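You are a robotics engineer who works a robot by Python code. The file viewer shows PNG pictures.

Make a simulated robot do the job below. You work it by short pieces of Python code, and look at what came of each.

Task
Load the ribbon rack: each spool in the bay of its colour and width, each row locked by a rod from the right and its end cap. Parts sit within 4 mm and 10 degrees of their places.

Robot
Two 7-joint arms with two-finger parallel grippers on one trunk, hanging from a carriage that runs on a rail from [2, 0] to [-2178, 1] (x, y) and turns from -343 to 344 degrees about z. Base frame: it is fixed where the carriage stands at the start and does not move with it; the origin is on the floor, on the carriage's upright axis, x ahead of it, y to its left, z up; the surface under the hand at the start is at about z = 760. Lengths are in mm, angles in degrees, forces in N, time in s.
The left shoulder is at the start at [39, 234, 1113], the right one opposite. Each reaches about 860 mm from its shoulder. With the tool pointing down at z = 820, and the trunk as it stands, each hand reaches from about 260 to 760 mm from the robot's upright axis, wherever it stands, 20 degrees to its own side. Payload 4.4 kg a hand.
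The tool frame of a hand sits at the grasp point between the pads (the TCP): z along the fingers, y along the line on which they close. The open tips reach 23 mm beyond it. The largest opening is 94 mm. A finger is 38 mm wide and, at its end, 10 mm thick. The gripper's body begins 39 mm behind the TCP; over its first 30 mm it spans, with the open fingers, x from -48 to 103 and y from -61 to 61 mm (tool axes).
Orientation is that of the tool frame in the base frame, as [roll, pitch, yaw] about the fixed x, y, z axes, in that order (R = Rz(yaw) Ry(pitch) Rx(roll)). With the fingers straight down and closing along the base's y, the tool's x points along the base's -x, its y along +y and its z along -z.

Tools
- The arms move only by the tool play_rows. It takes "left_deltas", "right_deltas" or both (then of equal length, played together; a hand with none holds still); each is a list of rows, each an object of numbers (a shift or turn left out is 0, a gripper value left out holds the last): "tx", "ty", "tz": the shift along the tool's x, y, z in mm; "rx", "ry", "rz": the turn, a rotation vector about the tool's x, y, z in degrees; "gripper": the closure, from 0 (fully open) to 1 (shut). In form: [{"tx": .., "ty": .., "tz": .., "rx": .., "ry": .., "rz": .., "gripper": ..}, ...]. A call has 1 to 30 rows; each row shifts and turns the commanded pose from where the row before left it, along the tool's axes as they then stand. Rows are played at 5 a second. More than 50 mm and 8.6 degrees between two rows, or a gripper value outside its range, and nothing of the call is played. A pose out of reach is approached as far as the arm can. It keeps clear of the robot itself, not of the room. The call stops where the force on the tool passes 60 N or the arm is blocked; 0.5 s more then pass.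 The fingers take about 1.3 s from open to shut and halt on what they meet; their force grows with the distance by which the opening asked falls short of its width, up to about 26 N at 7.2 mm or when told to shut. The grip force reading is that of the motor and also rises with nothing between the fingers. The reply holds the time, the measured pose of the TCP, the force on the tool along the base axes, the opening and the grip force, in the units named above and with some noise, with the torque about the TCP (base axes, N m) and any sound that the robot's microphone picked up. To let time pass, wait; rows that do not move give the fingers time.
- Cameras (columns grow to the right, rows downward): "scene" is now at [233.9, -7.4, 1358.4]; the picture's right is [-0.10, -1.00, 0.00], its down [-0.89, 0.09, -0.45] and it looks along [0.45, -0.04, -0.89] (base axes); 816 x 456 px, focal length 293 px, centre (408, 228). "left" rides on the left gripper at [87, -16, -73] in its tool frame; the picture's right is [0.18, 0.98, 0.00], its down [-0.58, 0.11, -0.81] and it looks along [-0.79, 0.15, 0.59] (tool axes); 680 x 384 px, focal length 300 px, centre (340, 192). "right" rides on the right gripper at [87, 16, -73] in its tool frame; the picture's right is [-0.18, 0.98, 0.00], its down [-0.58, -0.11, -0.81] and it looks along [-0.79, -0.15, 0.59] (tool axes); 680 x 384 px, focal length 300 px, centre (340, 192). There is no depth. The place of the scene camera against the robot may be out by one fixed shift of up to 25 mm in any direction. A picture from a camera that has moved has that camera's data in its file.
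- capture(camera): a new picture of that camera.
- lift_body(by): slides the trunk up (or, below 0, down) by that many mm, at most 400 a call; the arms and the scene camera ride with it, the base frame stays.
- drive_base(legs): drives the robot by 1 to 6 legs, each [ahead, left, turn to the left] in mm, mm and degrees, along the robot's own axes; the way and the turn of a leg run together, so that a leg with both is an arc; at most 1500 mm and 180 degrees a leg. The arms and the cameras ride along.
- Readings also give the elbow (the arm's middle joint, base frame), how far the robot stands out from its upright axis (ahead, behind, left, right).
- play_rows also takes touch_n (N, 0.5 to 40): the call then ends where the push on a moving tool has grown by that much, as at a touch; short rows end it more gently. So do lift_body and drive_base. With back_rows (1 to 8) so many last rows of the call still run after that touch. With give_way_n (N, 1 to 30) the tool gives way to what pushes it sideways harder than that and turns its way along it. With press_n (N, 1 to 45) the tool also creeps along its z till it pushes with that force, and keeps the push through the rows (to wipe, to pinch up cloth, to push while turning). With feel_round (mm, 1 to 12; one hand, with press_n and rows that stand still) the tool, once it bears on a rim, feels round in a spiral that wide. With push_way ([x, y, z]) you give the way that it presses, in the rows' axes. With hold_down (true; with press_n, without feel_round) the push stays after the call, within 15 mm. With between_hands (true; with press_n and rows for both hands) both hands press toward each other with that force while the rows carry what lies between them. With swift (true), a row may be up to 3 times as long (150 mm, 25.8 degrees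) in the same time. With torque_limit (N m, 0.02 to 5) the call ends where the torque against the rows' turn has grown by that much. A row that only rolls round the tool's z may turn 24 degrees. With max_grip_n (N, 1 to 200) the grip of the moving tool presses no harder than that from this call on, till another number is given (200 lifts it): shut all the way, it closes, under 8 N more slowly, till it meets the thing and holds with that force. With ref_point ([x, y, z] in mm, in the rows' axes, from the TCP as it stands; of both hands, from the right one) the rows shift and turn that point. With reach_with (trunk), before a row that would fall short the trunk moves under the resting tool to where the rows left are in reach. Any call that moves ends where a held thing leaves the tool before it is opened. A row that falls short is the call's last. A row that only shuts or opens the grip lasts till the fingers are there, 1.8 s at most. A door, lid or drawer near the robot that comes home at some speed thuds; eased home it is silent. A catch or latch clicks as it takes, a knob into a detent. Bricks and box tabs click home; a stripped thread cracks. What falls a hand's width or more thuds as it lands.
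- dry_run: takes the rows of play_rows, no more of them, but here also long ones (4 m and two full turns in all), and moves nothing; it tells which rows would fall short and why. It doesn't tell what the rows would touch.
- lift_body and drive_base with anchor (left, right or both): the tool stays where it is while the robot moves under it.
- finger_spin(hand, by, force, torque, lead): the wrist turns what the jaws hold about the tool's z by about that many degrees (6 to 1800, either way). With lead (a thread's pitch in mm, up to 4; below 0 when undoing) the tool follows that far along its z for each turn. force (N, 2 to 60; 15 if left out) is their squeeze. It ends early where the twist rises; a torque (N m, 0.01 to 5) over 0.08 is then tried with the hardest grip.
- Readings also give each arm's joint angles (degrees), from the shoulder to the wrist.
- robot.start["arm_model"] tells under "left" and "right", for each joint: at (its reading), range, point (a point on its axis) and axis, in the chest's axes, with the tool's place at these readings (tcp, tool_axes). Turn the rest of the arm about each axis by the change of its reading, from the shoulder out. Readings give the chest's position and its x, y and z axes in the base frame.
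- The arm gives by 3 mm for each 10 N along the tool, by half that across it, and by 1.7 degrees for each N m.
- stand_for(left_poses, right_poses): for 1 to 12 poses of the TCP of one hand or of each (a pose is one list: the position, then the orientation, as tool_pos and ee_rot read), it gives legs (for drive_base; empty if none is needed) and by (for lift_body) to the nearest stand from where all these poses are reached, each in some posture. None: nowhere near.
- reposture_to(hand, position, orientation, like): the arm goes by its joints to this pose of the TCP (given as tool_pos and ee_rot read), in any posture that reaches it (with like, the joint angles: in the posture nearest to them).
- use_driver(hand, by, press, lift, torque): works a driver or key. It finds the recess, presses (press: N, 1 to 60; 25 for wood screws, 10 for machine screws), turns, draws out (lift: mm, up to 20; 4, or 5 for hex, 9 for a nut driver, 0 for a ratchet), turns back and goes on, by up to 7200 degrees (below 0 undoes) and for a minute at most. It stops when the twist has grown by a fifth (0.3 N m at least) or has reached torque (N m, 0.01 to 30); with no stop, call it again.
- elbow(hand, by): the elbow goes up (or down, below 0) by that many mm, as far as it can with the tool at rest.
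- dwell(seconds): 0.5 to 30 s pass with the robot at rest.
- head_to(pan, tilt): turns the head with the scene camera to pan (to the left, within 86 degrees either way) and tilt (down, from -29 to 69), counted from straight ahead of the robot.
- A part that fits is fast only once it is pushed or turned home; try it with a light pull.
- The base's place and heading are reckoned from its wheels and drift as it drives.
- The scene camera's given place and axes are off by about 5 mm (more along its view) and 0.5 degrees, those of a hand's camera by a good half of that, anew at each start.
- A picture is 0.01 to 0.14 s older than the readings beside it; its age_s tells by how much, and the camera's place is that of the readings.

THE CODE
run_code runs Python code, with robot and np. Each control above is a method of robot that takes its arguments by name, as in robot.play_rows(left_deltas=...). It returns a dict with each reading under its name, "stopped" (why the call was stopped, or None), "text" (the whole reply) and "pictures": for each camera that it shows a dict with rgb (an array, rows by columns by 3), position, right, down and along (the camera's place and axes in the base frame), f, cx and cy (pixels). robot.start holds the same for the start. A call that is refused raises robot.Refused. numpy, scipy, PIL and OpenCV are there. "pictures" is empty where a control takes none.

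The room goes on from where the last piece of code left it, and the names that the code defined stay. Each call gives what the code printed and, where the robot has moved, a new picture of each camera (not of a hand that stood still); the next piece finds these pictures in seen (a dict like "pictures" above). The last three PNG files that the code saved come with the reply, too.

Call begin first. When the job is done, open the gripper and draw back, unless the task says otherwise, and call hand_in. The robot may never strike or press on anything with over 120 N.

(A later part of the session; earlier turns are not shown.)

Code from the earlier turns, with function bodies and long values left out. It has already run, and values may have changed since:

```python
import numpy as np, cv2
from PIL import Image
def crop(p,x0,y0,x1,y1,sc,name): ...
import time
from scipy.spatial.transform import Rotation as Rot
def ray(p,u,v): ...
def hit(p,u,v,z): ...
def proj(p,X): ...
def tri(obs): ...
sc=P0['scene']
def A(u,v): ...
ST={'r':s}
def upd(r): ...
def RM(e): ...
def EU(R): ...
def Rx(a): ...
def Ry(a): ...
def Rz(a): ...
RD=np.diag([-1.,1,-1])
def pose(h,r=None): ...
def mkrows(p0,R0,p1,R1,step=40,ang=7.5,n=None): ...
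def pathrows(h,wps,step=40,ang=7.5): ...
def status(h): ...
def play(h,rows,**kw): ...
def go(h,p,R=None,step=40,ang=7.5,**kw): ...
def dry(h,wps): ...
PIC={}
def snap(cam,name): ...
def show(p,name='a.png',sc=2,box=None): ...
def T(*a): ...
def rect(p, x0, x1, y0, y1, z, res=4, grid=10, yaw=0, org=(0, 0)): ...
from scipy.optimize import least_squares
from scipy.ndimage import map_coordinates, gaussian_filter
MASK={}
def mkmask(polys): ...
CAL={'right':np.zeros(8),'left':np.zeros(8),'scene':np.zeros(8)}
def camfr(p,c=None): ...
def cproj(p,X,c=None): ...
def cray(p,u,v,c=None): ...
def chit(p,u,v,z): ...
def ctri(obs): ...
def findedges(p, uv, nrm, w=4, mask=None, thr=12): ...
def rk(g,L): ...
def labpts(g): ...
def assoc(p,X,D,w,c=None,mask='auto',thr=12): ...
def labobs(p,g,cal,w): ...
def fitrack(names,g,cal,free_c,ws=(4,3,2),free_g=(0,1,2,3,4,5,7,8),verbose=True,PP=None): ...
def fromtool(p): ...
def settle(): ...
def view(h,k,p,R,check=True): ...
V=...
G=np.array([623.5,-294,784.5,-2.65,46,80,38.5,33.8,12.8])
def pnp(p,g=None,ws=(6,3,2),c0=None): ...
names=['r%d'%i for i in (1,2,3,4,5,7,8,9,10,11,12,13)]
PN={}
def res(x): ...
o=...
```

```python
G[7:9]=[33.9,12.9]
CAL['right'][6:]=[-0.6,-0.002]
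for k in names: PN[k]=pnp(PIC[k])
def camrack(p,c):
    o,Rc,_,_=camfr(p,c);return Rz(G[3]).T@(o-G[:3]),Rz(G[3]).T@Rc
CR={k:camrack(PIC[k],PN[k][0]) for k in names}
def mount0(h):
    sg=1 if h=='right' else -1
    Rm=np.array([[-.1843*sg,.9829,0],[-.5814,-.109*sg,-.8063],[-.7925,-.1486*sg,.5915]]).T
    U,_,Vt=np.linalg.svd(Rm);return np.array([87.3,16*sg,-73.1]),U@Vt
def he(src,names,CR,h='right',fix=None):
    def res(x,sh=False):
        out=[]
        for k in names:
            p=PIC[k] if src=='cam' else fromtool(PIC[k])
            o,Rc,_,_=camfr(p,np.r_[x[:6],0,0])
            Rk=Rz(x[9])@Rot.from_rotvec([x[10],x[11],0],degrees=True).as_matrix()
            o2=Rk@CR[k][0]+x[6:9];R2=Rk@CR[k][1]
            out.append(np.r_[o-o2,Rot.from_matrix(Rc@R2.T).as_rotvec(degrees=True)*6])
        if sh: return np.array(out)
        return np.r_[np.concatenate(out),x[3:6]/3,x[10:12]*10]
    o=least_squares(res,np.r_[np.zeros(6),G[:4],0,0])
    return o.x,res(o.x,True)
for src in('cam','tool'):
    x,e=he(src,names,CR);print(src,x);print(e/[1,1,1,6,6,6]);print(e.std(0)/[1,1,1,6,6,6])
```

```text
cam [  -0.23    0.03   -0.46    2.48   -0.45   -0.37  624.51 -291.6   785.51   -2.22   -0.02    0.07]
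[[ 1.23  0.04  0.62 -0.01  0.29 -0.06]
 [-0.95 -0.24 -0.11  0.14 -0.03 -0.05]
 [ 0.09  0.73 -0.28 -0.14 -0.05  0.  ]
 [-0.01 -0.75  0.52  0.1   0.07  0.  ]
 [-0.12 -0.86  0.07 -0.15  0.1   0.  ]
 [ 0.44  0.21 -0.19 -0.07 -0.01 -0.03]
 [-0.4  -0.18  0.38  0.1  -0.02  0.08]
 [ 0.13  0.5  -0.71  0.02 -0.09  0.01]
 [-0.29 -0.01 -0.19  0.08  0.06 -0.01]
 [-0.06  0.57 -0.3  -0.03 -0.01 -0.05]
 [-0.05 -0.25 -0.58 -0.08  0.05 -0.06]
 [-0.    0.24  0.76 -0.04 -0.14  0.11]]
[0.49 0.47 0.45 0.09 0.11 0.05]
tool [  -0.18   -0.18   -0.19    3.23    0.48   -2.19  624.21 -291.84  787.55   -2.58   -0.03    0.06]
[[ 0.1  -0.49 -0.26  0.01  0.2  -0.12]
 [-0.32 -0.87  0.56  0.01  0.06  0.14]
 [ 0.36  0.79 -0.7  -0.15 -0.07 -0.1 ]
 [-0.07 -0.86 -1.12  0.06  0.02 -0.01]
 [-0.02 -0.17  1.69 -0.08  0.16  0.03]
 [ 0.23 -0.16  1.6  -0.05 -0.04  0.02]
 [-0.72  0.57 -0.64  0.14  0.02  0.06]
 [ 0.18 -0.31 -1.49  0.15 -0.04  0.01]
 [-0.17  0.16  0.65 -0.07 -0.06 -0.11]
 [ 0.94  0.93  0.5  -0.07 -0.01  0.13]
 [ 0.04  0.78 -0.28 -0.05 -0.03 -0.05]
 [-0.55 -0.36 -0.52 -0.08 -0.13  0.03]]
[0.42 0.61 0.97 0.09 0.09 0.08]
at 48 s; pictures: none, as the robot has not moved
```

```python
CAL['right'][:6]=[-0.21,-0.06,-0.34,2.8,-0.1,-1.0]
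G[:4]=[624.4,-291.7,786.2,-2.38]
def grip(h,c,n=1,**kw):
    return upd(robot.play_rows(**{h+'_deltas':[{'gripper':float(c)}]*n},**kw))
RP=Rz(90+G[3])@RD
go('right',rk(G,[-23,80,90]),RP);settle();snap('right','f_open')
grip('right',0.5);settle();snap('right','f_half');status('right')
grip('right',1,max_grip_n=10);settle();snap('right','f_shut');status('right')
go('right',rk(G,[-23,80,23+8]),RP);settle();status('right');snap('right','t0')
r=play('right',[{'tz':1.0}]*14,touch_n=2.5);print(r['text']);snap('right','t1')
settle();status('right')
play('right',[{'tz':-10.},{'tz':-40.}])
show(PIC['f_shut'],'a.png',5,(270,60,440,250));show(PIC['f_half'],'b.png',3,(200,60,520,250))
```

```text
right pos [604.7, -211.3, 877.5] rot [-179.9, 0.0, -92.7] F [0.0, 1.2, 0.8] T [0.0, 0.03, 0.04] gap 47.4 gf 0.0 
   q [71.1, 30.3, -94.9, 70.5, 78.9, -71.1, -44.6] elb [356.0, -396.8, 1149.7] t 53.1
right pos [604.7, -211.4, 877.4] rot [-179.9, 0.0, -92.7] F [-0.1, -0.4, -0.4] T [0.05, -0.01, 0.02] gap 0.0 gf 1.4 
   q [71.1, 30.3, -94.9, 70.5, 78.9, -71.1, -44.6] elb [356.0, -396.8, 1149.7] t 56.5
right pos [604.0, -211.6, 817.0] rot [179.9, 0.1, -92.1] F [-0.1, 0.4, 0.2] T [0.02, -0.02, -0.02] gap 0.0 gf 1.0 
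   q [65.8, 26.5, -94.8, 61.9, 77.3, -66.3, -48.9] elb [354.3, -376.8, 1116.7] t 58.0
STOPPED: stopped in row 10 (right hand): the force on the tool changed by as much as was asked; the commanded pose now lies on the row's line, as far along as the tool got
time_s: 60.5
left_tool_pos: [468.7, 230.0, 948.3]
left_ee_rot: [-179.9, -30.1, -180.0]
left_force: [0.1, -0.2, 0.0]
left_ft_torque: [0.0, 0.01, 0.03]
left_finger_gap: 94.2
left_gripper_force: 0.1
left_joint angles: [67.6, 40.9, -84.3, 90.1, 95.9, -100.7, 50.1]
left_elbow: [319.8, 453.9, 1150.9]
right_tool_pos: [606.6, -209.6, 809.5]
right_ee_rot: [180.0, 0.0, -92.2]
right_force: [-0.7, -0.1, -0.2]
right_ft_torque: [0.01, 0.0, 0.0]
right_finger_gap: 0.0
right_gripper_force: 1.5
right_joint angles: [64.9, 25.5, -94.6, 59.9, 77.2, -65.7, -49.8]
right_elbow: [356.4, -366.6, 1113.8]
right joints allow a turn about the tool's z of: [230.0, -120.0]
trunk travel left (down, up): [-399.0, 371.0]
robot x, y, heading: [-0.5, 2.2, -0.1]
stands out: [662.0, 94.0, 530.0, 440.0]
chest position: [-0.9, -1.8, 1262.3]
chest axes: [[1.0, 0.0, 0.0], [0.0, 1.0, 0.0], [0.0, 0.0, 1.0]]
head pan, tilt: [-5.6, 63.2]
stopped in row 10 (right hand): the force on the tool changed by as much as was asked; the commanded pose now lies on the row's line, as far along as the tool got
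right pos [606.6, -209.6, 809.5] rot [-180.0, 0.0, -92.1] F [0.1, -0.5, 0.4] T [-0.01, -0.02, -0.02] gap 0.0 gf 1.0 
   q [64.9, 25.5, -94.6, 59.9, 77.2, -65.7, -49.8] elb [356.4, -366.6, 1113.8] t 61.1
at 62 s; pictures: scene, right, a.png, b.png
```

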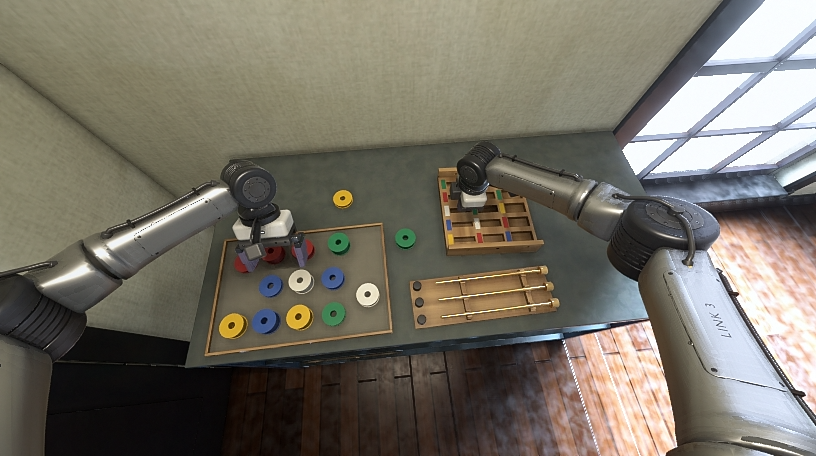

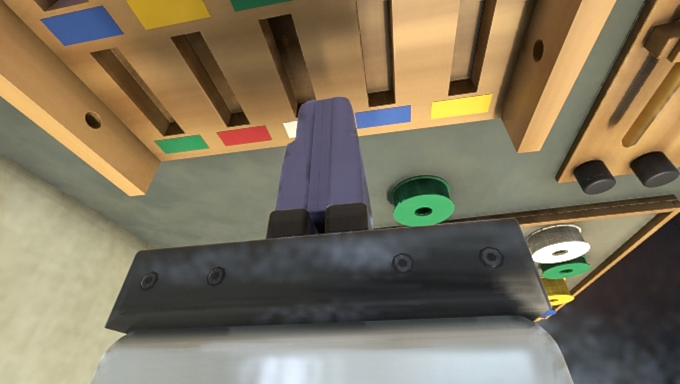

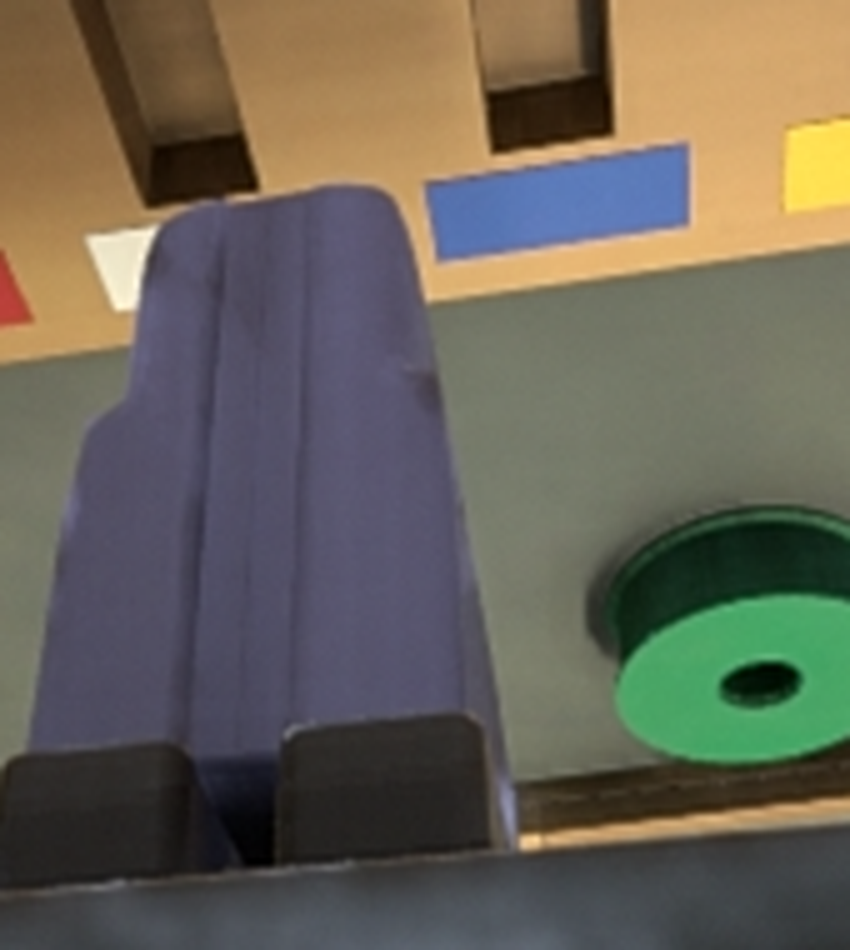

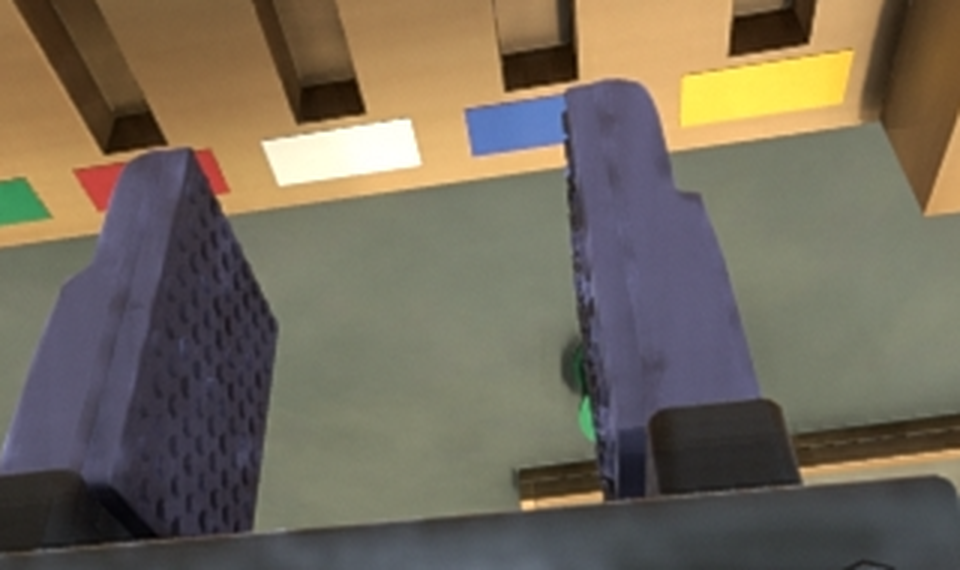

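```python
def toolcam(h):
    t,Rm=mount0(h);return dict(position=t,right=Rm[:,0],down=Rm[:,1],along=Rm[:,2],f=300.5,cx=340.,cy=192.,cam=h)
def thit(h,u,v,ax,val):
    o,d=cray(toolcam(h),u,v);return o+d*(val-o[ax])/d[ax]
for n,(u,v) in dict(seamtop=(266,200),seambot=(243,757),padL=(222,205),padR=(310,192),tipL=(148,260),tipR=(405,220),stepL_in=(130,400),stepL_out=(88,430),baseL=(30,750),blkL_in=(190,750),blkR_in=(283,738),blkR_out=(482,725),blkL_out=(3,765)).items():
    print(n,thit('right',270+u/5,60+v/5,0,19))
for n,(u,v) in dict(padR_tip=(566,92),padL_tip=(192,150),stepin=(672,190),stepout=(700,197),base=(760,400),blk=(783,405)).items():
    print(n,thit('right',200+u/3,60+v/3,0,19))
print('far pad corner',thit('right',200+278/3,60+325/3,0,-19))
for k in('t0','t1','f_open'):
    c,n,e,_=pnp(PIC[k]);o,Rc=camrack(PIC[k],c);print(k,n,e,o)
# rack features, triangulated from label-solved poses
def solved(k,c=None):
    p=PIC[k];c=pnp(p)[0] if c is None else c
    o,Rc=camrack(p,c);q=dict(p);q['position']=o;q['right'],q['down'],q['along']=Rc.T;q['cam']='raw';q['f']=p['f']+c[6];return q
CAL['raw']=np.zeros(8)
SV={k:solved(k) for k in names}
def TR(*a): return ctri([(SV[n],u/2,v/2) for n,u,v in a])
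print('far mid hole inner',TR(('r7',317,233),('r13',1108,271)))
print('near mid hole inner/ outer',TR(('r7',979,156),('r8',1056,268)))
```

```text
seamtop [19.   -0.74 21.04]
seambot [ 19.   -0.1 -28.7]
padL [19.   -4.17 21.25]
padR [19.    2.65 21.2 ]
tipL [19.   -9.55 16.02]
tipR [19.    9.79 16.24]
stepL_in [19.   -9.53  1.27]
stepL_out [ 19.   -12.27  -1.12]
baseL [ 19.   -12.87 -26.82]
blkL_in [ 19.    -3.22 -27.89]
blkR_in [ 19.     2.16 -27.69]
blkR_out [ 19.    13.33 -28.1 ]
blkL_out [ 19.   -14.39 -27.68]
padR_tip [19.   23.75 20.67]
padL_tip [ 19.   -24.28  20.44]
stepin [19.   33.26  1.06]
stepout [19.   35.89 -0.57]
base [ 19.    36.45 -27.07]
blk [ 19.    38.23 -27.83]
far pad corner [-19.   -25.09  22.88]
t0 79 0.39040619069616606 [-42.45  -9.47 104.59]
t1 80 0.39171124568045546 [-41.1   -7.88  96.11]
f_open 66 0.12378369564598533 [-43.93  -8.25 164.2 ]
far mid hole inner (array([118.12,   0.24,  13.32]), [[0.6, -0.1], [0.7, 0.2]])
near mid hole inner/ outer (array([-118.32,    0.05,   12.42]), [[0.2, -0.1], [-0.2, 0.1]])
at 62 s; pictures: none, as the robot has not moved
```

```python
grip('right',0,max_grip_n=200)
R1=Rz(90+G[3])@Ry(20)@RD
go('right',rk(G,[-23,-20,125]),R1);settle()
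def toolfromcam(p,c):
    # tool pose in the rack frame from a label-solved camera pose
    h=p['cam'];o,Rc=camrack(p,c);ot,Rt,_,_=camfr(toolcam(h))
    R=Rc@Rt.T;return o-R@ot,R
def torack(p,R=None):
    q=Rz(G[3]).T@(np.asarray(p,float)-G[:3]);return q if R is None else (q,Rz(G[3]).T@R)
def camtool(p):
    t,Rm=mount0(p['cam']);Rc=np.stack([p['right'],p['down'],p['along']],1);R=Rc@Rm.T;return np.array(p['position'])-R@t,R
def rel(h,d,R,n=1,**kw):
    t=R.T@np.asarray(d,float)/n
    return play(h,[dict(tx=float(t[0]),ty=float(t[1]),tz=float(t[2]))]*n,**kw)
acc=np.array([-23,-20,125.])
for d in ([0,0,0],[0,0,-10],[0,0,-10],[0,0,-10],[0,0,-10],[1,0,0],[1,0,0],[-2,0,0],[0,0,40],[0,0,-40],[40,0,0],[-40,0,0],[0,0,0],[0,0,0]):
    rel('right',Rz(G[3])@d,R1);settle();acc+=d
    p=snap('right','tmp');c,n,e,_=pnp(p);q,Q=toolfromcam(p,c)
    print(d,'vis',q-acc,Rot.from_matrix(Q@(Rz(-G[3])@R1).T).as_rotvec(degrees=True),'read',torack(p['tp'])-acc,'camread',torack(camtool(p)[0])-acc,ST['r']['chest position'],n)
```

```text
[0, 0, 0] vis [ 0.05 -0.01  0.89] [-0.21 -0.04 -0.04] read [ 0.79  0.56 -0.4 ] camread [-1.13  0.3   1.65] [-1.4, -0.8, 1262.4] 144
[0, 0, -10] vis [ 0.17 -0.57  0.35] [-0.2  -0.05 -0.03] read [ 0.92 -0.23  0.1 ] camread [-0.86 -1.    1.46] [-1.4, -0.8, 1262.4] 144
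[0, 0, -10] vis [-0.43 -0.69 -0.62] [-0.15 -0.05 -0.04] read [-0.39 -0.09 -0.2 ] camread [-0.76  0.4  -0.96] [-1.4, -0.8, 1262.4] 143
[0, 0, -10] vis [-0.51 -0.73 -0.93] [-0.11 -0.08 -0.05] read [ 0.8   0.16 -1.7 ] camread [0.13 0.56 0.88] [-1.4, -0.8, 1262.4] 141
[0, 0, -10] vis [-0.12  0.05 -0.75] [-0.1  -0.04 -0.04] read [ 0.2   0.24 -0.7 ] camread [ 0.62 -0.1  -0.58] [-1.6, -0.3, 1262.9] 140
[1, 0, 0] vis [-0.26  0.1  -0.84] [-0.11 -0.08 -0.05] read [ 0.38  0.79 -1.4 ] camread [-0.91 -0.27 -0.6 ] [-1.6, -0.3, 1262.9] 140
[1, 0, 0] vis [ 0.22 -0.06 -0.93] [-0.13 -0.08 -0.05] read [ 1.32 -0.23 -1.6 ] camread [-0.1  -0.29 -0.44] [-1.6, -0.3, 1262.9] 141
[-2, 0, 0] vis [ 0.26 -1.03 -0.94] [-0.09 -0.03 -0.05] read [-0.61  0.6  -1.7 ] camread [-0.04 -0.57 -1.  ] [-1.6, -0.3, 1262.9] 140
[0, 0, 40] vis [-0.03 -0.71  0.11] [-0.18  0.   -0.03] read [-0.13 -1.38  1.3 ] camread [ 0.12 -0.57  0.5 ] [-1.6, -0.2, 1262.9] 144
[0, 0, -40] vis [-0.25 -0.6  -0.25] [-0.11 -0.03 -0.05] read [ 0.86 -1.24  0.2 ] camread [-0.04  0.09  0.72] [-1.5, -0.4, 1262.9] 140
[40, 0, 0] vis [-1.29 -0.85 -0.44] [-0.16 -0.1  -0.05] read [-1.66  0.12 -1.6 ] camread [-0.74 -0.27 -0.5 ] [-1.7, -0.4, 1262.9] 138
[-40, 0, 0] vis [-0.29 -0.61 -1.33] [-0.1  -0.02 -0.04] read [ 0.06 -1.07 -1.3 ] camread [-1.   -0.13 -1.83] [-1.6, 0.3, 1263.9] 140
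[0, 0, 0] vis [-0.54 -0.78 -1.37] [-0.1  -0.06 -0.05] read [-0.04 -1.18 -1.3 ] camread [-1.12 -0.23 -1.94] [-1.7, 0.2, 1263.9] 140
[0, 0, 0] vis [-0.53 -0.8  -1.38] [-0.12 -0.04 -0.05] read [-0.14 -1.18 -1.3 ] camread [-1.12 -0.24 -1.94] [-1.7, 0.2, 1263.9] 140
at 81 s; pictures: scene, right
```

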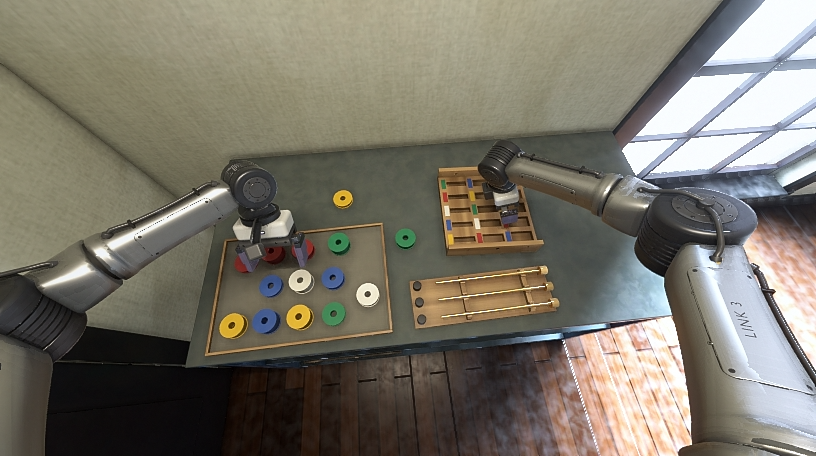

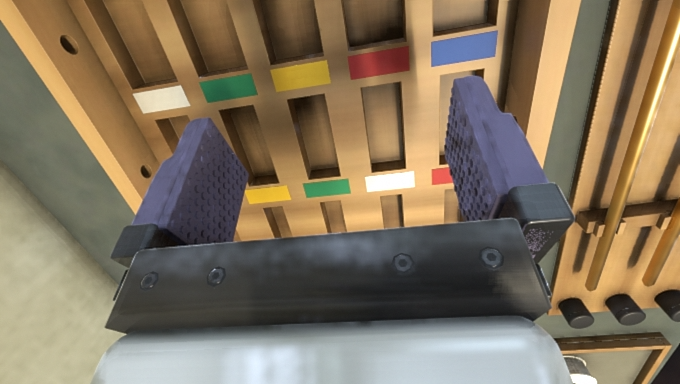

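```python
CMD={h:pose(h) for h in('left','right')}
def sync(h,a=1.0):
    pm,Rm=pose(h);p,R=CMD[h]
    if np.linalg.norm(pm-p)>5 or np.linalg.norm(Rot.from_matrix(Rm@R.T).as_rotvec(degrees=True))>2: 
        if a<1: print('  (resync',h,pm-p,')')
        a=1.0
    CMD[h]=(p+a*(pm-p),Rot.from_rotvec(a*Rot.from_matrix(Rm@R.T).as_rotvec()).as_matrix()@R)
def integ(h,rows):
    p,R=CMD[h];p=p.copy()
    for w in rows:
        p=p+R@[w.get('tx',0),w.get('ty',0),w.get('tz',0)]
        R=R@Rot.from_rotvec([w.get('rx',0),w.get('ry',0),w.get('rz',0)],degrees=True).as_matrix()
    CMD[h]=(p,R)
def pathrows(h,wps,step=40,ang=7.5):
    p,R=CMD[h];rows=[]
    for q,Q in wps:
        Q=R if Q is None else Q
        rows+=mkrows(p,R,q,Q,step,ang);p=np.asarray(q,float);R=Q
    return rows
QUIET=[False]
def upd(r):
    ST['r']=r
    if r.get('stopped') and not QUIET[0]: print('STOPPED:',r['stopped'])
    for k in r:
        if 'sound' in k or 'heard' in k or 'micro' in k: print('  SOUND',k,r[k])
    return r
def play(h,rows,a=0.25,**kw):
    for i in range(0,len(rows),30):
        r=upd(robot.play_rows(**{h+'_deltas':rows[i:i+30]},**kw))
        if r.get('stopped'): sync(h);break
        integ(h,rows[i:i+30])
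    else:
        if a: sync(h,a)
    return r
def go(h,p,R=None,step=40,ang=7.5,**kw): return play(h,pathrows(h,[(p,R)],step,ang),**kw)
def path(h,wps,step=40,ang=7.5,**kw): return play(h,pathrows(h,wps,step,ang),**kw)
def rel(h,d,n=None,step=20,a=0,**kw):
    d=np.asarray(d,float);n=n or int(max(1,np.ceil(np.linalg.norm(d)/step)));t=CMD[h][1].T@d/n
    return play(h,[dict(tx=float(t[0]),ty=float(t[1]),tz=float(t[2]))]*n,a=a,**kw)
go('right',[520,-330,990],Rz(90)@RD)
V={'l2':([400,230,950],Ry(30)@RD),'l3':([400,120,920],Ry(25)@RD),'l4':([420,330,920],Ry(25)@RD),'l5':([560,130,930],Ry(20)@RD),'l6':([560,320,930],Ry(20)@RD),
'l7':([450,300,930],Rz(-70)@Ry(20)@RD),'l8':([450,170,930],Rz(-90)@Ry(20)@RD),'l9':([500,30,900],Rz(-50)@Ry(15)@RD),'l10':([440,170,930],Rz(55)@Ry(15)@RD)}
for k,(p,R) in V.items():
    view('left',k,p,R);print(k,ST['r']['left_joint angles'])
show(PIC['l2'],'a.png');show(PIC['l5'],'b.png');show(PIC['l6'],'c.png')
```

```text
l2 [64.7, 47.3, -83.9, 105.5, 95.6, -98.3, 58.7]
l3 [62.8, 33.5, -86.1, 103.3, 88.8, -93.1, 69.7]
l4 [62.5, 56.8, -84.2, 100.3, 89.2, -93.9, 43.5]
l5 [69.6, 22.0, -84.3, 69.4, 87.7, -95.1, 47.3]
l6 [70.0, 39.9, -84.8, 69.4, 88.2, -95.0, 29.5]
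l7 [71.1, 50.4, -95.0, 107.5, 68.6, -95.1, -9.8]
l8 [71.6, 33.7, -97.1, 107.6, 65.3, -98.2, -12.8]
l9 [65.8, 12.5, -87.8, 79.3, 71.8, -97.0, 17.6]
l10 [51.3, 43.6, -68.5, 108.7, 75.7, -85.8, 114.0]
at 103 s; pictures: scene, right, left, a.png, b.png, c.png
```

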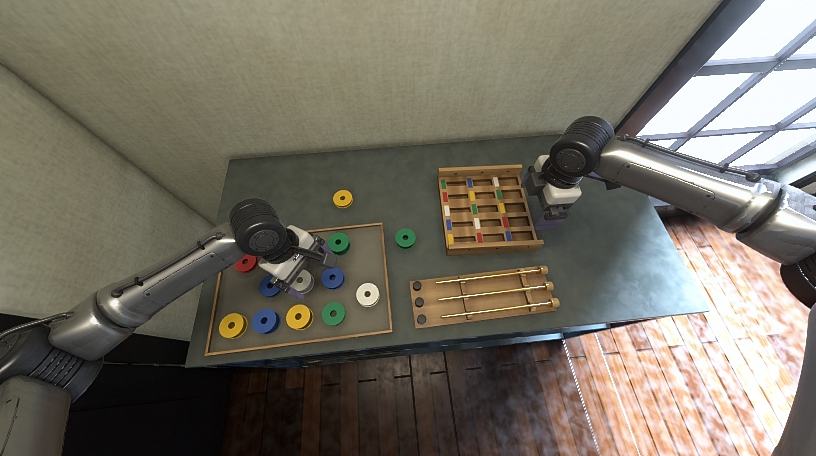

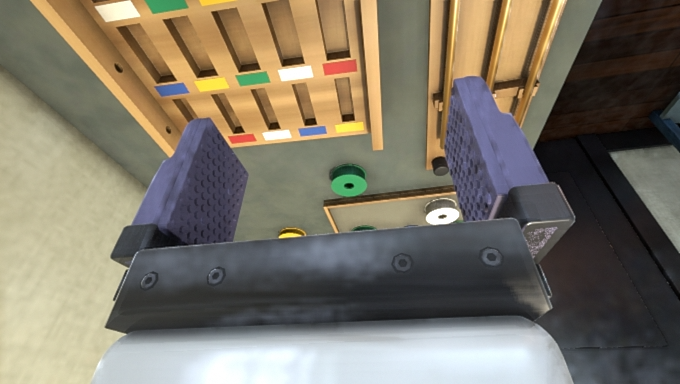

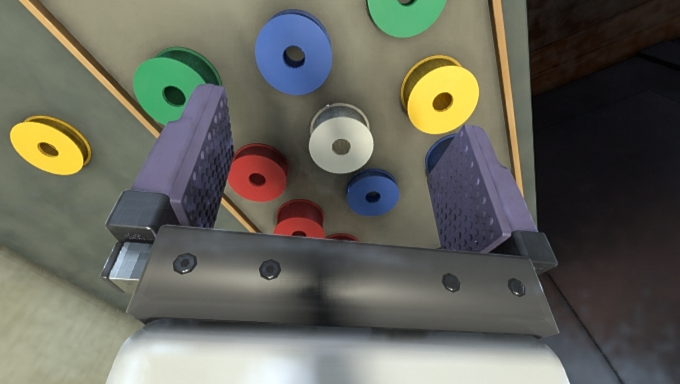

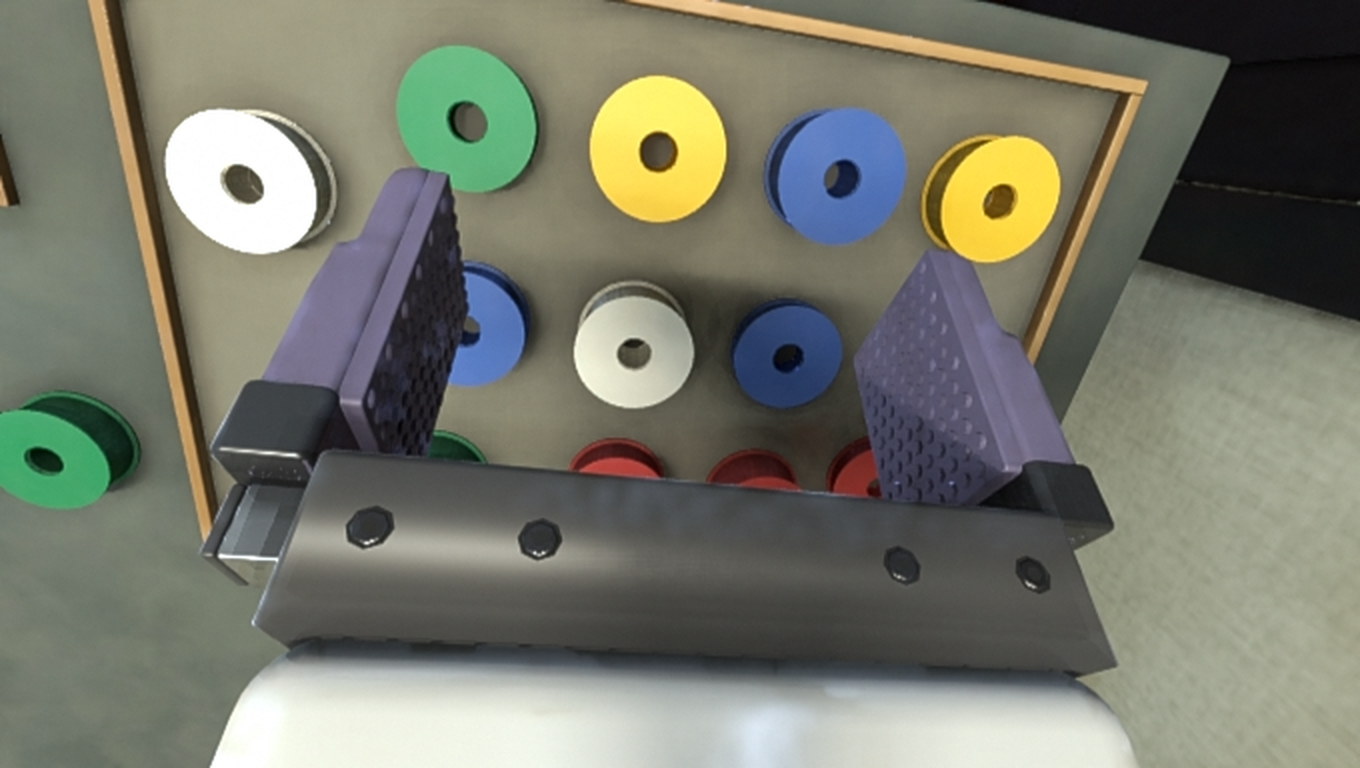

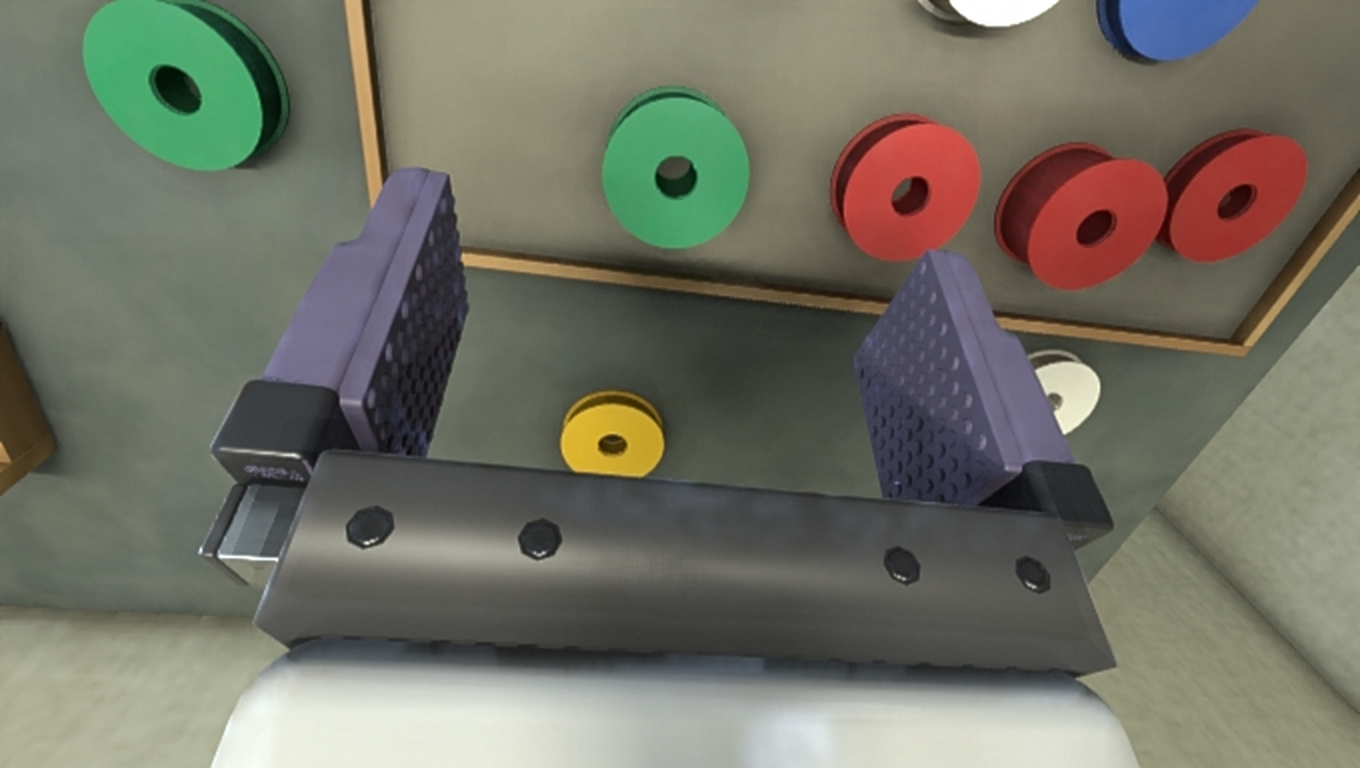

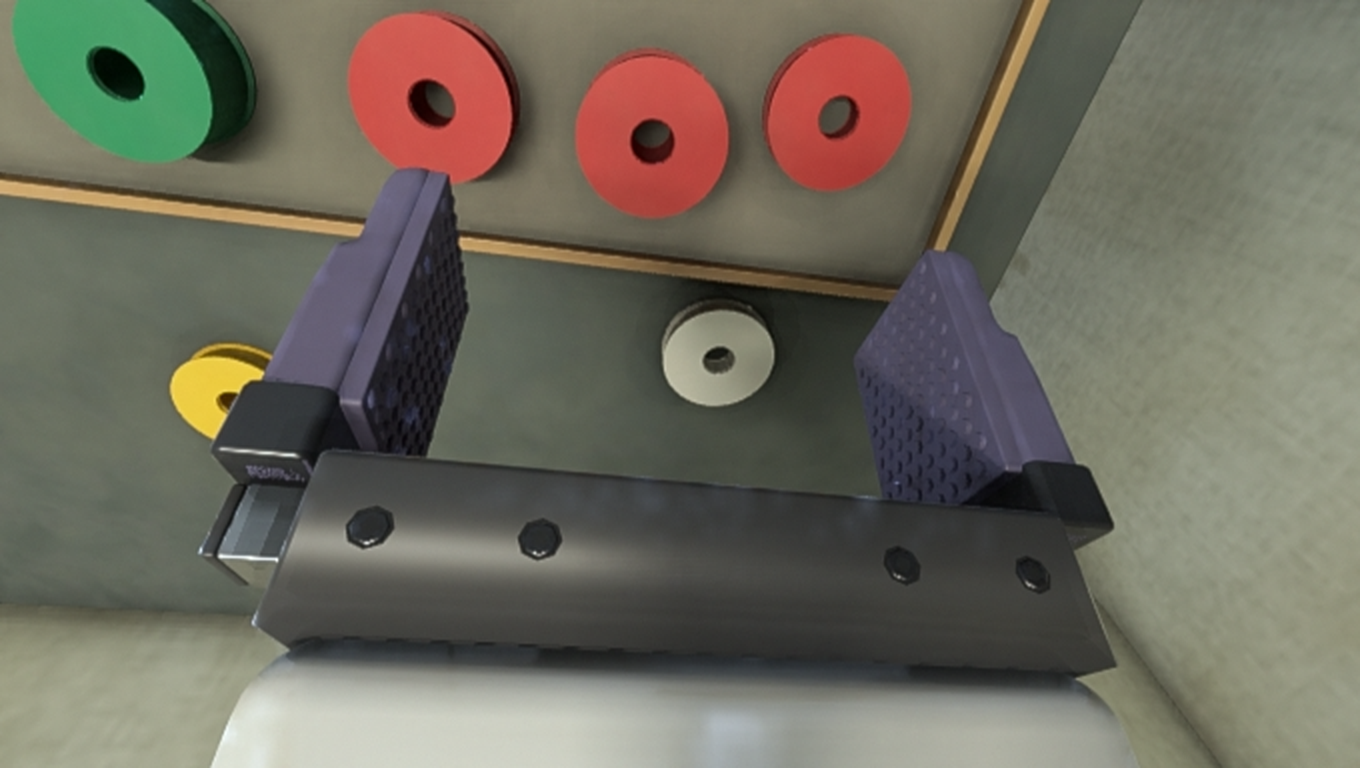

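```python
def B(u,v): return 140+u/4,140+v/4
SP0={'red_n':(B(286,392),0),'red_w':(B(409,339),2),'red_m':(B(563,332),1),'green_w':(B(737,299),2),'green_m':(B(1060,282),1),'yellow_n':(B(764,105),0),
'blue_n':(B(403,505),0),'white_w':(B(544,477),2),'blue_m':(B(705,465),1),'white_m':(B(875,545),1),'yellow_m':(B(200,695),1),'blue_w':(B(360,672),2),'yellow_w':(B(531,651),2),'green_n':(B(707,638),0)}
# first triangulate a few by hand to get the scene offset
def TL(*a): return ctri([(PIC[n],u/2,v/2) for n,u,v in a])
ref={'white_w':TL(('l1',653,211),('l2',634,353),('l10',682,294)),'red_m':TL(('l1',629,394),('l5',910,195),('l6',432,103)),'green_m':TL(('l2',43,460),('l5',175,89)),'yellow_m':TL(('l1',1060,37),('l2',1000,201)),'yellow_n':TL(('l5',612,444),('l10',95,298))}
off=[]
for k,(X,e) in ref.items():
    q=hit(sc,*SP0[k][0],X[2]);off.append(X-q);print(k,X,e,X-q)
print(TL(('l6',719,359),('l5',1054,402)))
```

```text
white_w [462.61 231.29 800.58] [[0.3, -2.0], [0.4, 1.2], [-0.9, -0.4]] [-7.07 -6.43  0.  ]
red_m [554.6  232.81 786.41] [[0.0, 0.0], [0.2, -0.7], [-0.1, 0.8]] [-6.24 -9.61  0.  ]
green_m [563.69 -49.69 774.72] [[1.5, 0.3], [-1.8, -0.9]] [ -9.04 -16.13   0.  ]
yellow_m [371.5  392.66 782.16] [[0.5, 0.0], [-0.4, -0.1]] [-9.21 -5.66  0.  ]
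yellow_n [716.58 129.27 767.61] [[1.1, 0.1], [-1.4, -1.0]] [ -6.91 -10.87   0.  ]
(array([651.84, 361.61, 776.16]), [[0.1, -0.4], [-0.1, 0.4]])
at 103 s; pictures: none, as the robot has not moved
```

```python
WID=[13,20.5,28]
SP={}
for k,(uv,w) in SP0.items():
    z=(760 if k in('green_m','yellow_n') else 764)+WID[w]
    q=hit(sc,*uv,z);SP[k]=q+[-8,-12+q[1]*0.017,0]
SP['white_n']=np.array([652,361.6,773.])
LV=['l%d'%i for i in range(1,11)]
th=np.linspace(0,2*np.pi,36,endpoint=False);U=np.stack([np.cos(th),np.sin(th),0*th],1);TG=np.stack([-np.sin(th),np.cos(th),0*th],1)
def samp(p,S):
    im=p.setdefault('fl',p['rgb'].astype(np.float32))
    return np.stack([map_coordinates(im[...,ch],[S[...,1]-.5,S[...,0]-.5],order=1,mode='nearest') for ch in range(3)],-1)
def vis(p,S,mask=None):
    mask=MASK[p['cam']] if mask is None else mask
    return (S[...,0]>3)&(S[...,0]<677)&(S[...,1]>3)&(S[...,1]<381)&(mask[np.clip(S[...,1].astype(int),0,383),np.clip(S[...,0].astype(int),0,679)]>0)
def spoolobs(p,C,c,R=28,r=7,w=5):
    # walk outwards / inwards from the middle of the top face until the colour departs
    o,Rc,_,_=camfr(p,c)
    if (C-o)@Rc[:,2]<40: return None
    mid=cproj(p,C+U*17.5,c);v=vis(p,mid)
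    if v.sum()<18: return None
    col=samp(p,mid);fc=np.median(col[v],0)
    out=[]
    for rad,sg in((R,1),(r,-1)):
        rr=17.5+sg*np.arange(0,abs(rad-17.5)+w+1.5,.1)
        S=cproj(p,C+U[:,None,:]*rr[None,:,None],c);I=samp(p,S);V_=vis(p,S)
        for i in range(len(U)):
            if not V_[i].all() or np.linalg.norm(col[i]-fc)>35: continue
            d=np.linalg.norm(I[i]-col[i],axis=1);k=np.where(d>30)[0]
            if len(k)==0: continue
            k=k[0];pxs=np.linalg.norm(S[i,1]-S[i,0]);k2=min(len(d)-1,k+int(1.6/pxs));top=d[k:k2+1].max()
            k=np.where(d>top/2)[0][0]
            if abs(rr[k]-rad)<w: out.append((sg,*S[i,k]))
    return np.array(out) if len(out)>20 else None
def backproj(p,uv,z,c):
    o,Rc,f,k=camfr(p,c);d=(uv-[p['cx'],p['cy']])/f;d=d/(1+k*(d**2).sum(1,keepdims=True));D=np.c_[d,np.ones(len(d))]@Rc.T
    return o+D*((z-o[2])/D[:,2])[:,None]
keys=list(SP)
def fitspools(w,freecal,pervar):
    global RAD
    ob={(v,k):spoolobs(PIC[v],SP[k],CAL['left']+DV[v],*RAD,w) for v in LV for k in keys};ob={a:b for a,b in ob.items() if b is not None}
    def un(x): return x[:45].reshape(15,3),x[45:47],np.r_[x[47:53],0,0],{v:np.r_[x[53+6*i:59+6*i],0,0] for i,v in enumerate(LV)}
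    def res(x):
        Cs,rad,cal,dv=un(x);out=[]
        for (v,k),o in ob.items():
            C=Cs[keys.index(k)];Q=backproj(PIC[v],o[:,1:],C[2],cal+dv[v])
            out.append(np.linalg.norm(Q[:,:2]-C[:2],axis=1)-np.where(o[:,0]>0,rad[0],rad[1]))
        return np.concatenate(out)
    def full(x):
        e=res(x);s_=.4;e=np.sign(e)*np.sqrt(np.log1p((e/s_)**2))/2
        return np.r_[e,x[47:53]/np.array([.3,.3,.3,2.5,2.5,2.5])*(1 if freecal else 100),x[53:]/np.tile([.1,.1,.1,.6,.6,.6],len(LV))*(1 if pervar else 100)]
    x0=np.r_[np.concatenate([SP[k] for k in keys]),RAD,CAL['left'][:6],np.concatenate([DV[v][:6] for v in LV])]
    o=least_squares(full,x0,x_scale='jac',max_nfev=15)
    Cs,RAD,CAL['left'],dv=un(o.x);DV.update(dv)
    for k,C in zip(keys,Cs): SP[k]=C
    print(len(ob),RAD,CAL['left'],np.median(np.abs(res(o.x))))
    return ob
RAD=np.array([28,7.]);DV={v:np.zeros(8) for v in LV}
t=time.time()
fitspools(6,True,False);fitspools(4,True,True);ob=fitspools(2.5,True,True);print(time.time()-t)
for k in keys: print(k,SP[k],sum(1 for a in ob if a[1]==k))
print(np.array(list(DV.values()))[:,:6])
```

```text
62 [27.99  8.  ] [ 0.03 -0.04 -0.02 -0.41  0.01 -5.5   0.    0.  ] 0.2932203263313302
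62 [27.98  7.98] [-0.   -0.01 -0.09 -0.92 -1.57 -3.68  0.    0.  ] 0.1239187940346822
61 [27.98  7.99] [ 0.   -0.01 -0.08 -0.95 -1.51 -3.7   0.    0.  ] 0.11554413051782664
46.587669372558594
red_n [533.01 382.91 781.88] 4
red_w [550.28 311.43 797.72] 4
red_m [551.83 231.72 789.46] 6
green_w [557.68 134.11 797.53] 5
green_m [559.67 -47.28 781.64] 3
yellow_n [710.4  126.49 774.66] 4
blue_n [460.52 309.78 781.83] 5
white_w [462.02 230.06 798.1 ] 4
blue_m [463.52 150.42 789.88] 6
white_m [411.34  62.86 790.01] 3
yellow_m [369.38 387.98 789.93] 4
blue_w [370.89 308.12 797.99] 4
yellow_w [372.37 228.41 798.28] 4
green_n [373.88 148.82 781.56] 3
white_n [652.13 360.98 775.57] 2
[[ 0.01  0.02 -0.03  0.15 -0.21 -0.9 ]
 [-0.02  0.04 -0.07  0.08  0.32  0.92]
 [-0.08 -0.04  0.02 -0.52  0.54  0.38]
 [ 0.02 -0.01 -0.02  0.22 -0.29  0.  ]
 [ 0.02  0.    0.09  0.19 -0.24 -0.55]
 [-0.02  0.04  0.03 -0.02  0.23  0.74]
 [-0.05  0.03 -0.02 -0.12  0.37 -0.04]
 [ 0.02 -0.05  0.03 -0.2  -0.21 -0.21]
 [ 0.03  0.02 -0.05  0.15 -0.12 -0.33]
 [ 0.07 -0.04  0.03 -0.   -0.49 -0.22]]
at 103 s; pictures: none, as the robot has not moved
```

```python
SV={k:solved(k) for k in names}
def rectR(k,x0,x1,y0,y1,z=0,res=6): return rect(SV[k],x0,x1,y0,y1,z,res=res)
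Image.fromarray(rectR('r2',-140,30,-125,125,0,5)).save('a.png')
# slot rims by edge search in all views
def slotfit(j,w0,L0=59):
    out={'x-':[],'x+':[],'y-':[],'y+':[]}
    for k in names:
        p=SV[k]
        for i in range(-2,3):
            for nm,P,D,ax in (('x-',[[i*46-w0/2,j*80+t,0] for t in np.linspace(-22,22,7)],[0,1,0],0),('x+',[[i*46+w0/2,j*80+t,0] for t in np.linspace(-22,22,7)],[0,1,0],0),
                  ('y-',[[i*46+t,j*80-L0/2,0] for t in np.linspace(-5,5,4)],[1,0,0],1),('y+',[[i*46+t,j*80+L0/2,0] for t in np.linspace(-5,5,4)],[1,0,0],1)):
                P=np.array(P,float)
                if ((P-p['position'])@p['along']).min()<30: continue
                m,n,ok=assoc(p,P,np.tile(D,(len(P),1)),2,mask=MASK['right'],thr=15)
                for q in m[ok]: out[nm].append(chit(p,*q,0)[ax]-(i*46,j*80)[ax])
    return {k:(round(float(np.median(v)),2),len(v)) for k,v in out.items()}
for j,w0 in((1,16),(0,24),(-1,31)): print(j,slotfit(j,w0))
def RH(n,u,v,ax,val):
    o,d=cray(SV[n],u/2,v/2);return o+d*(val-o[ax])/d[ax]
print('slot floor',RH('r13',588,147,1,80-29.5),RH('r8',672,122,1,-80+29.5),RH('r8',700,322,1,29.5))
print('wall top corners',TR(('r2',352,66),('r3',247,345)),TR(('r2',362,100),('r3',269,363),('r4',584,18)),TR(('r4',1296,243),('r5',1077,218)),TR(('r4',1268,273),('r5',1067,247)))
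print('hole outer mid',RH('r5',668,230,0,-130),'bottom',RH('r5',1018,137,0,-130),RH('r5',397,207,0,-130))
print('holes',RH('r8',228,106,0,118),RH('r13',307,123,0,-118),RH('r13',508,453,0,-118))
print('hole size',RH('r8',214,92,0,118),RH('r8',243,120,0,118),RH('r8',218,88,0,118),RH('r8',238,125,0,118))
```

```text
1 {'x-': (-8.03, 271), 'x+': (7.77, 266), 'y-': (-29.65, 174), 'y+': (29.25, 88)}
0 {'x-': (-12.04, 289), 'x+': (11.79, 313), 'y-': (-29.4, 173), 'y+': (29.53, 178)}
-1 {'x-': (-16.14, 207), 'x+': (15.83, 202), 'y-': (-29.25, 71), 'y+': (29.8, 167)}
slot floor [-49.05  50.5  -13.44] [  0.32 -50.5  -14.75] [  0.29  29.5  -12.86]
wall top corners (array([-129.94, -117.99,   28.92]), [[0.0, 0.1], [-0.1, -0.0]]) (array([-118.26, -118.3 ,   28.12]), [[0.0, -0.6], [0.4, 0.4], [-0.2, -0.2]]) (array([-129.9 ,  131.34,   29.55]), [[-0.0, -0.0], [0.0, 0.0]]) (array([-118.17,  132.36,   28.94]), [[0.1, 0.1], [-0.1, -0.1]])
hole outer mid [-130.     -0.18   13.25] bottom [-130.    130.74  -22.71] [-130.   -117.31  -23.54]
holes [118.   -80.16  14.03] [-118.     80.22   13.73] [-118.    -79.23   14.44]
hole size [118.   -84.39  15.74] [118.   -75.57  11.88] [118.   -84.7   13.56] [118.   -75.26  14.73]
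at 103 s; pictures: a.png
```

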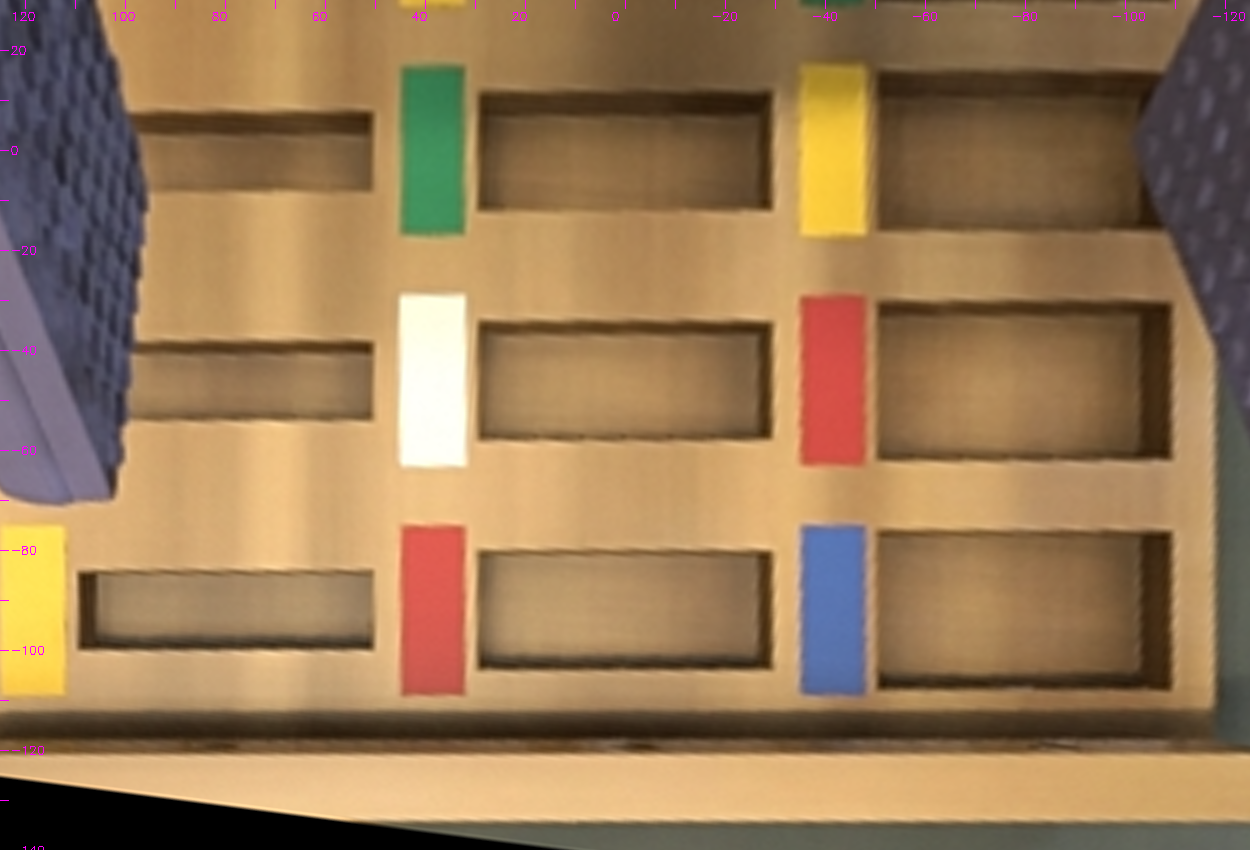

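```python
go('left',[485,60,860],RD)
grip('left',1,max_grip_n=10);settle();snap('left','lshut')
go('left',[485,60,769+23+7],RD);settle();status('left')
r=play('left',[{'tz':1.0}]*14,touch_n=2.5);status('left');print(camtool(snap('left','lt1'))[0])
rel('left',[0,0,100])
grip('left',0,max_grip_n=200)
show(PIC['lshut'],'a.png',5,(270,60,440,250))
RH_=Ry(-90)@RD
print(RH_)
for x in(480,530,580):
    print(x,dry('left',[([485,60,960],RD),([x,-20,960],RH_)]))
```

```text
left pos [484.4, 62.7, 797.8] rot [-179.9, -0.1, 179.7] F [0.0, 0.6, 0.1] T [0.0, 0.02, 0.01] gap 0.0 gf 8.5 
   q [53.1, 20.3, -85.8, 82.7, 56.6, -77.2, 64.7] elb [332.1, 335.1, 1047.5] t 112.0
STOPPED: stopped in row 11 (left hand): the force on the tool changed by as much as was asked; the commanded pose now lies on the row's line, as far along as the tool got
left pos [485.3, 61.1, 790.0] rot [-179.9, -0.1, 179.7] F [0.2, 0.2, 0.8] T [0.02, -0.03, 0.01] gap 0.0 gf 7.8 
   q [52.6, 19.8, -85.9, 81.5, 56.2, -76.5, 64.2] elb [328.7, 330.5, 1044.4] t 114.8
[485.91  57.22 791.08]
[[-0.  0.  1.]
 [ 0.  1.  0.]
 [-1.  0. -0.]]
480 every row is in reach
530 every row is in reach
580 every row is in reach
at 118 s; pictures: scene, left, a.png
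```

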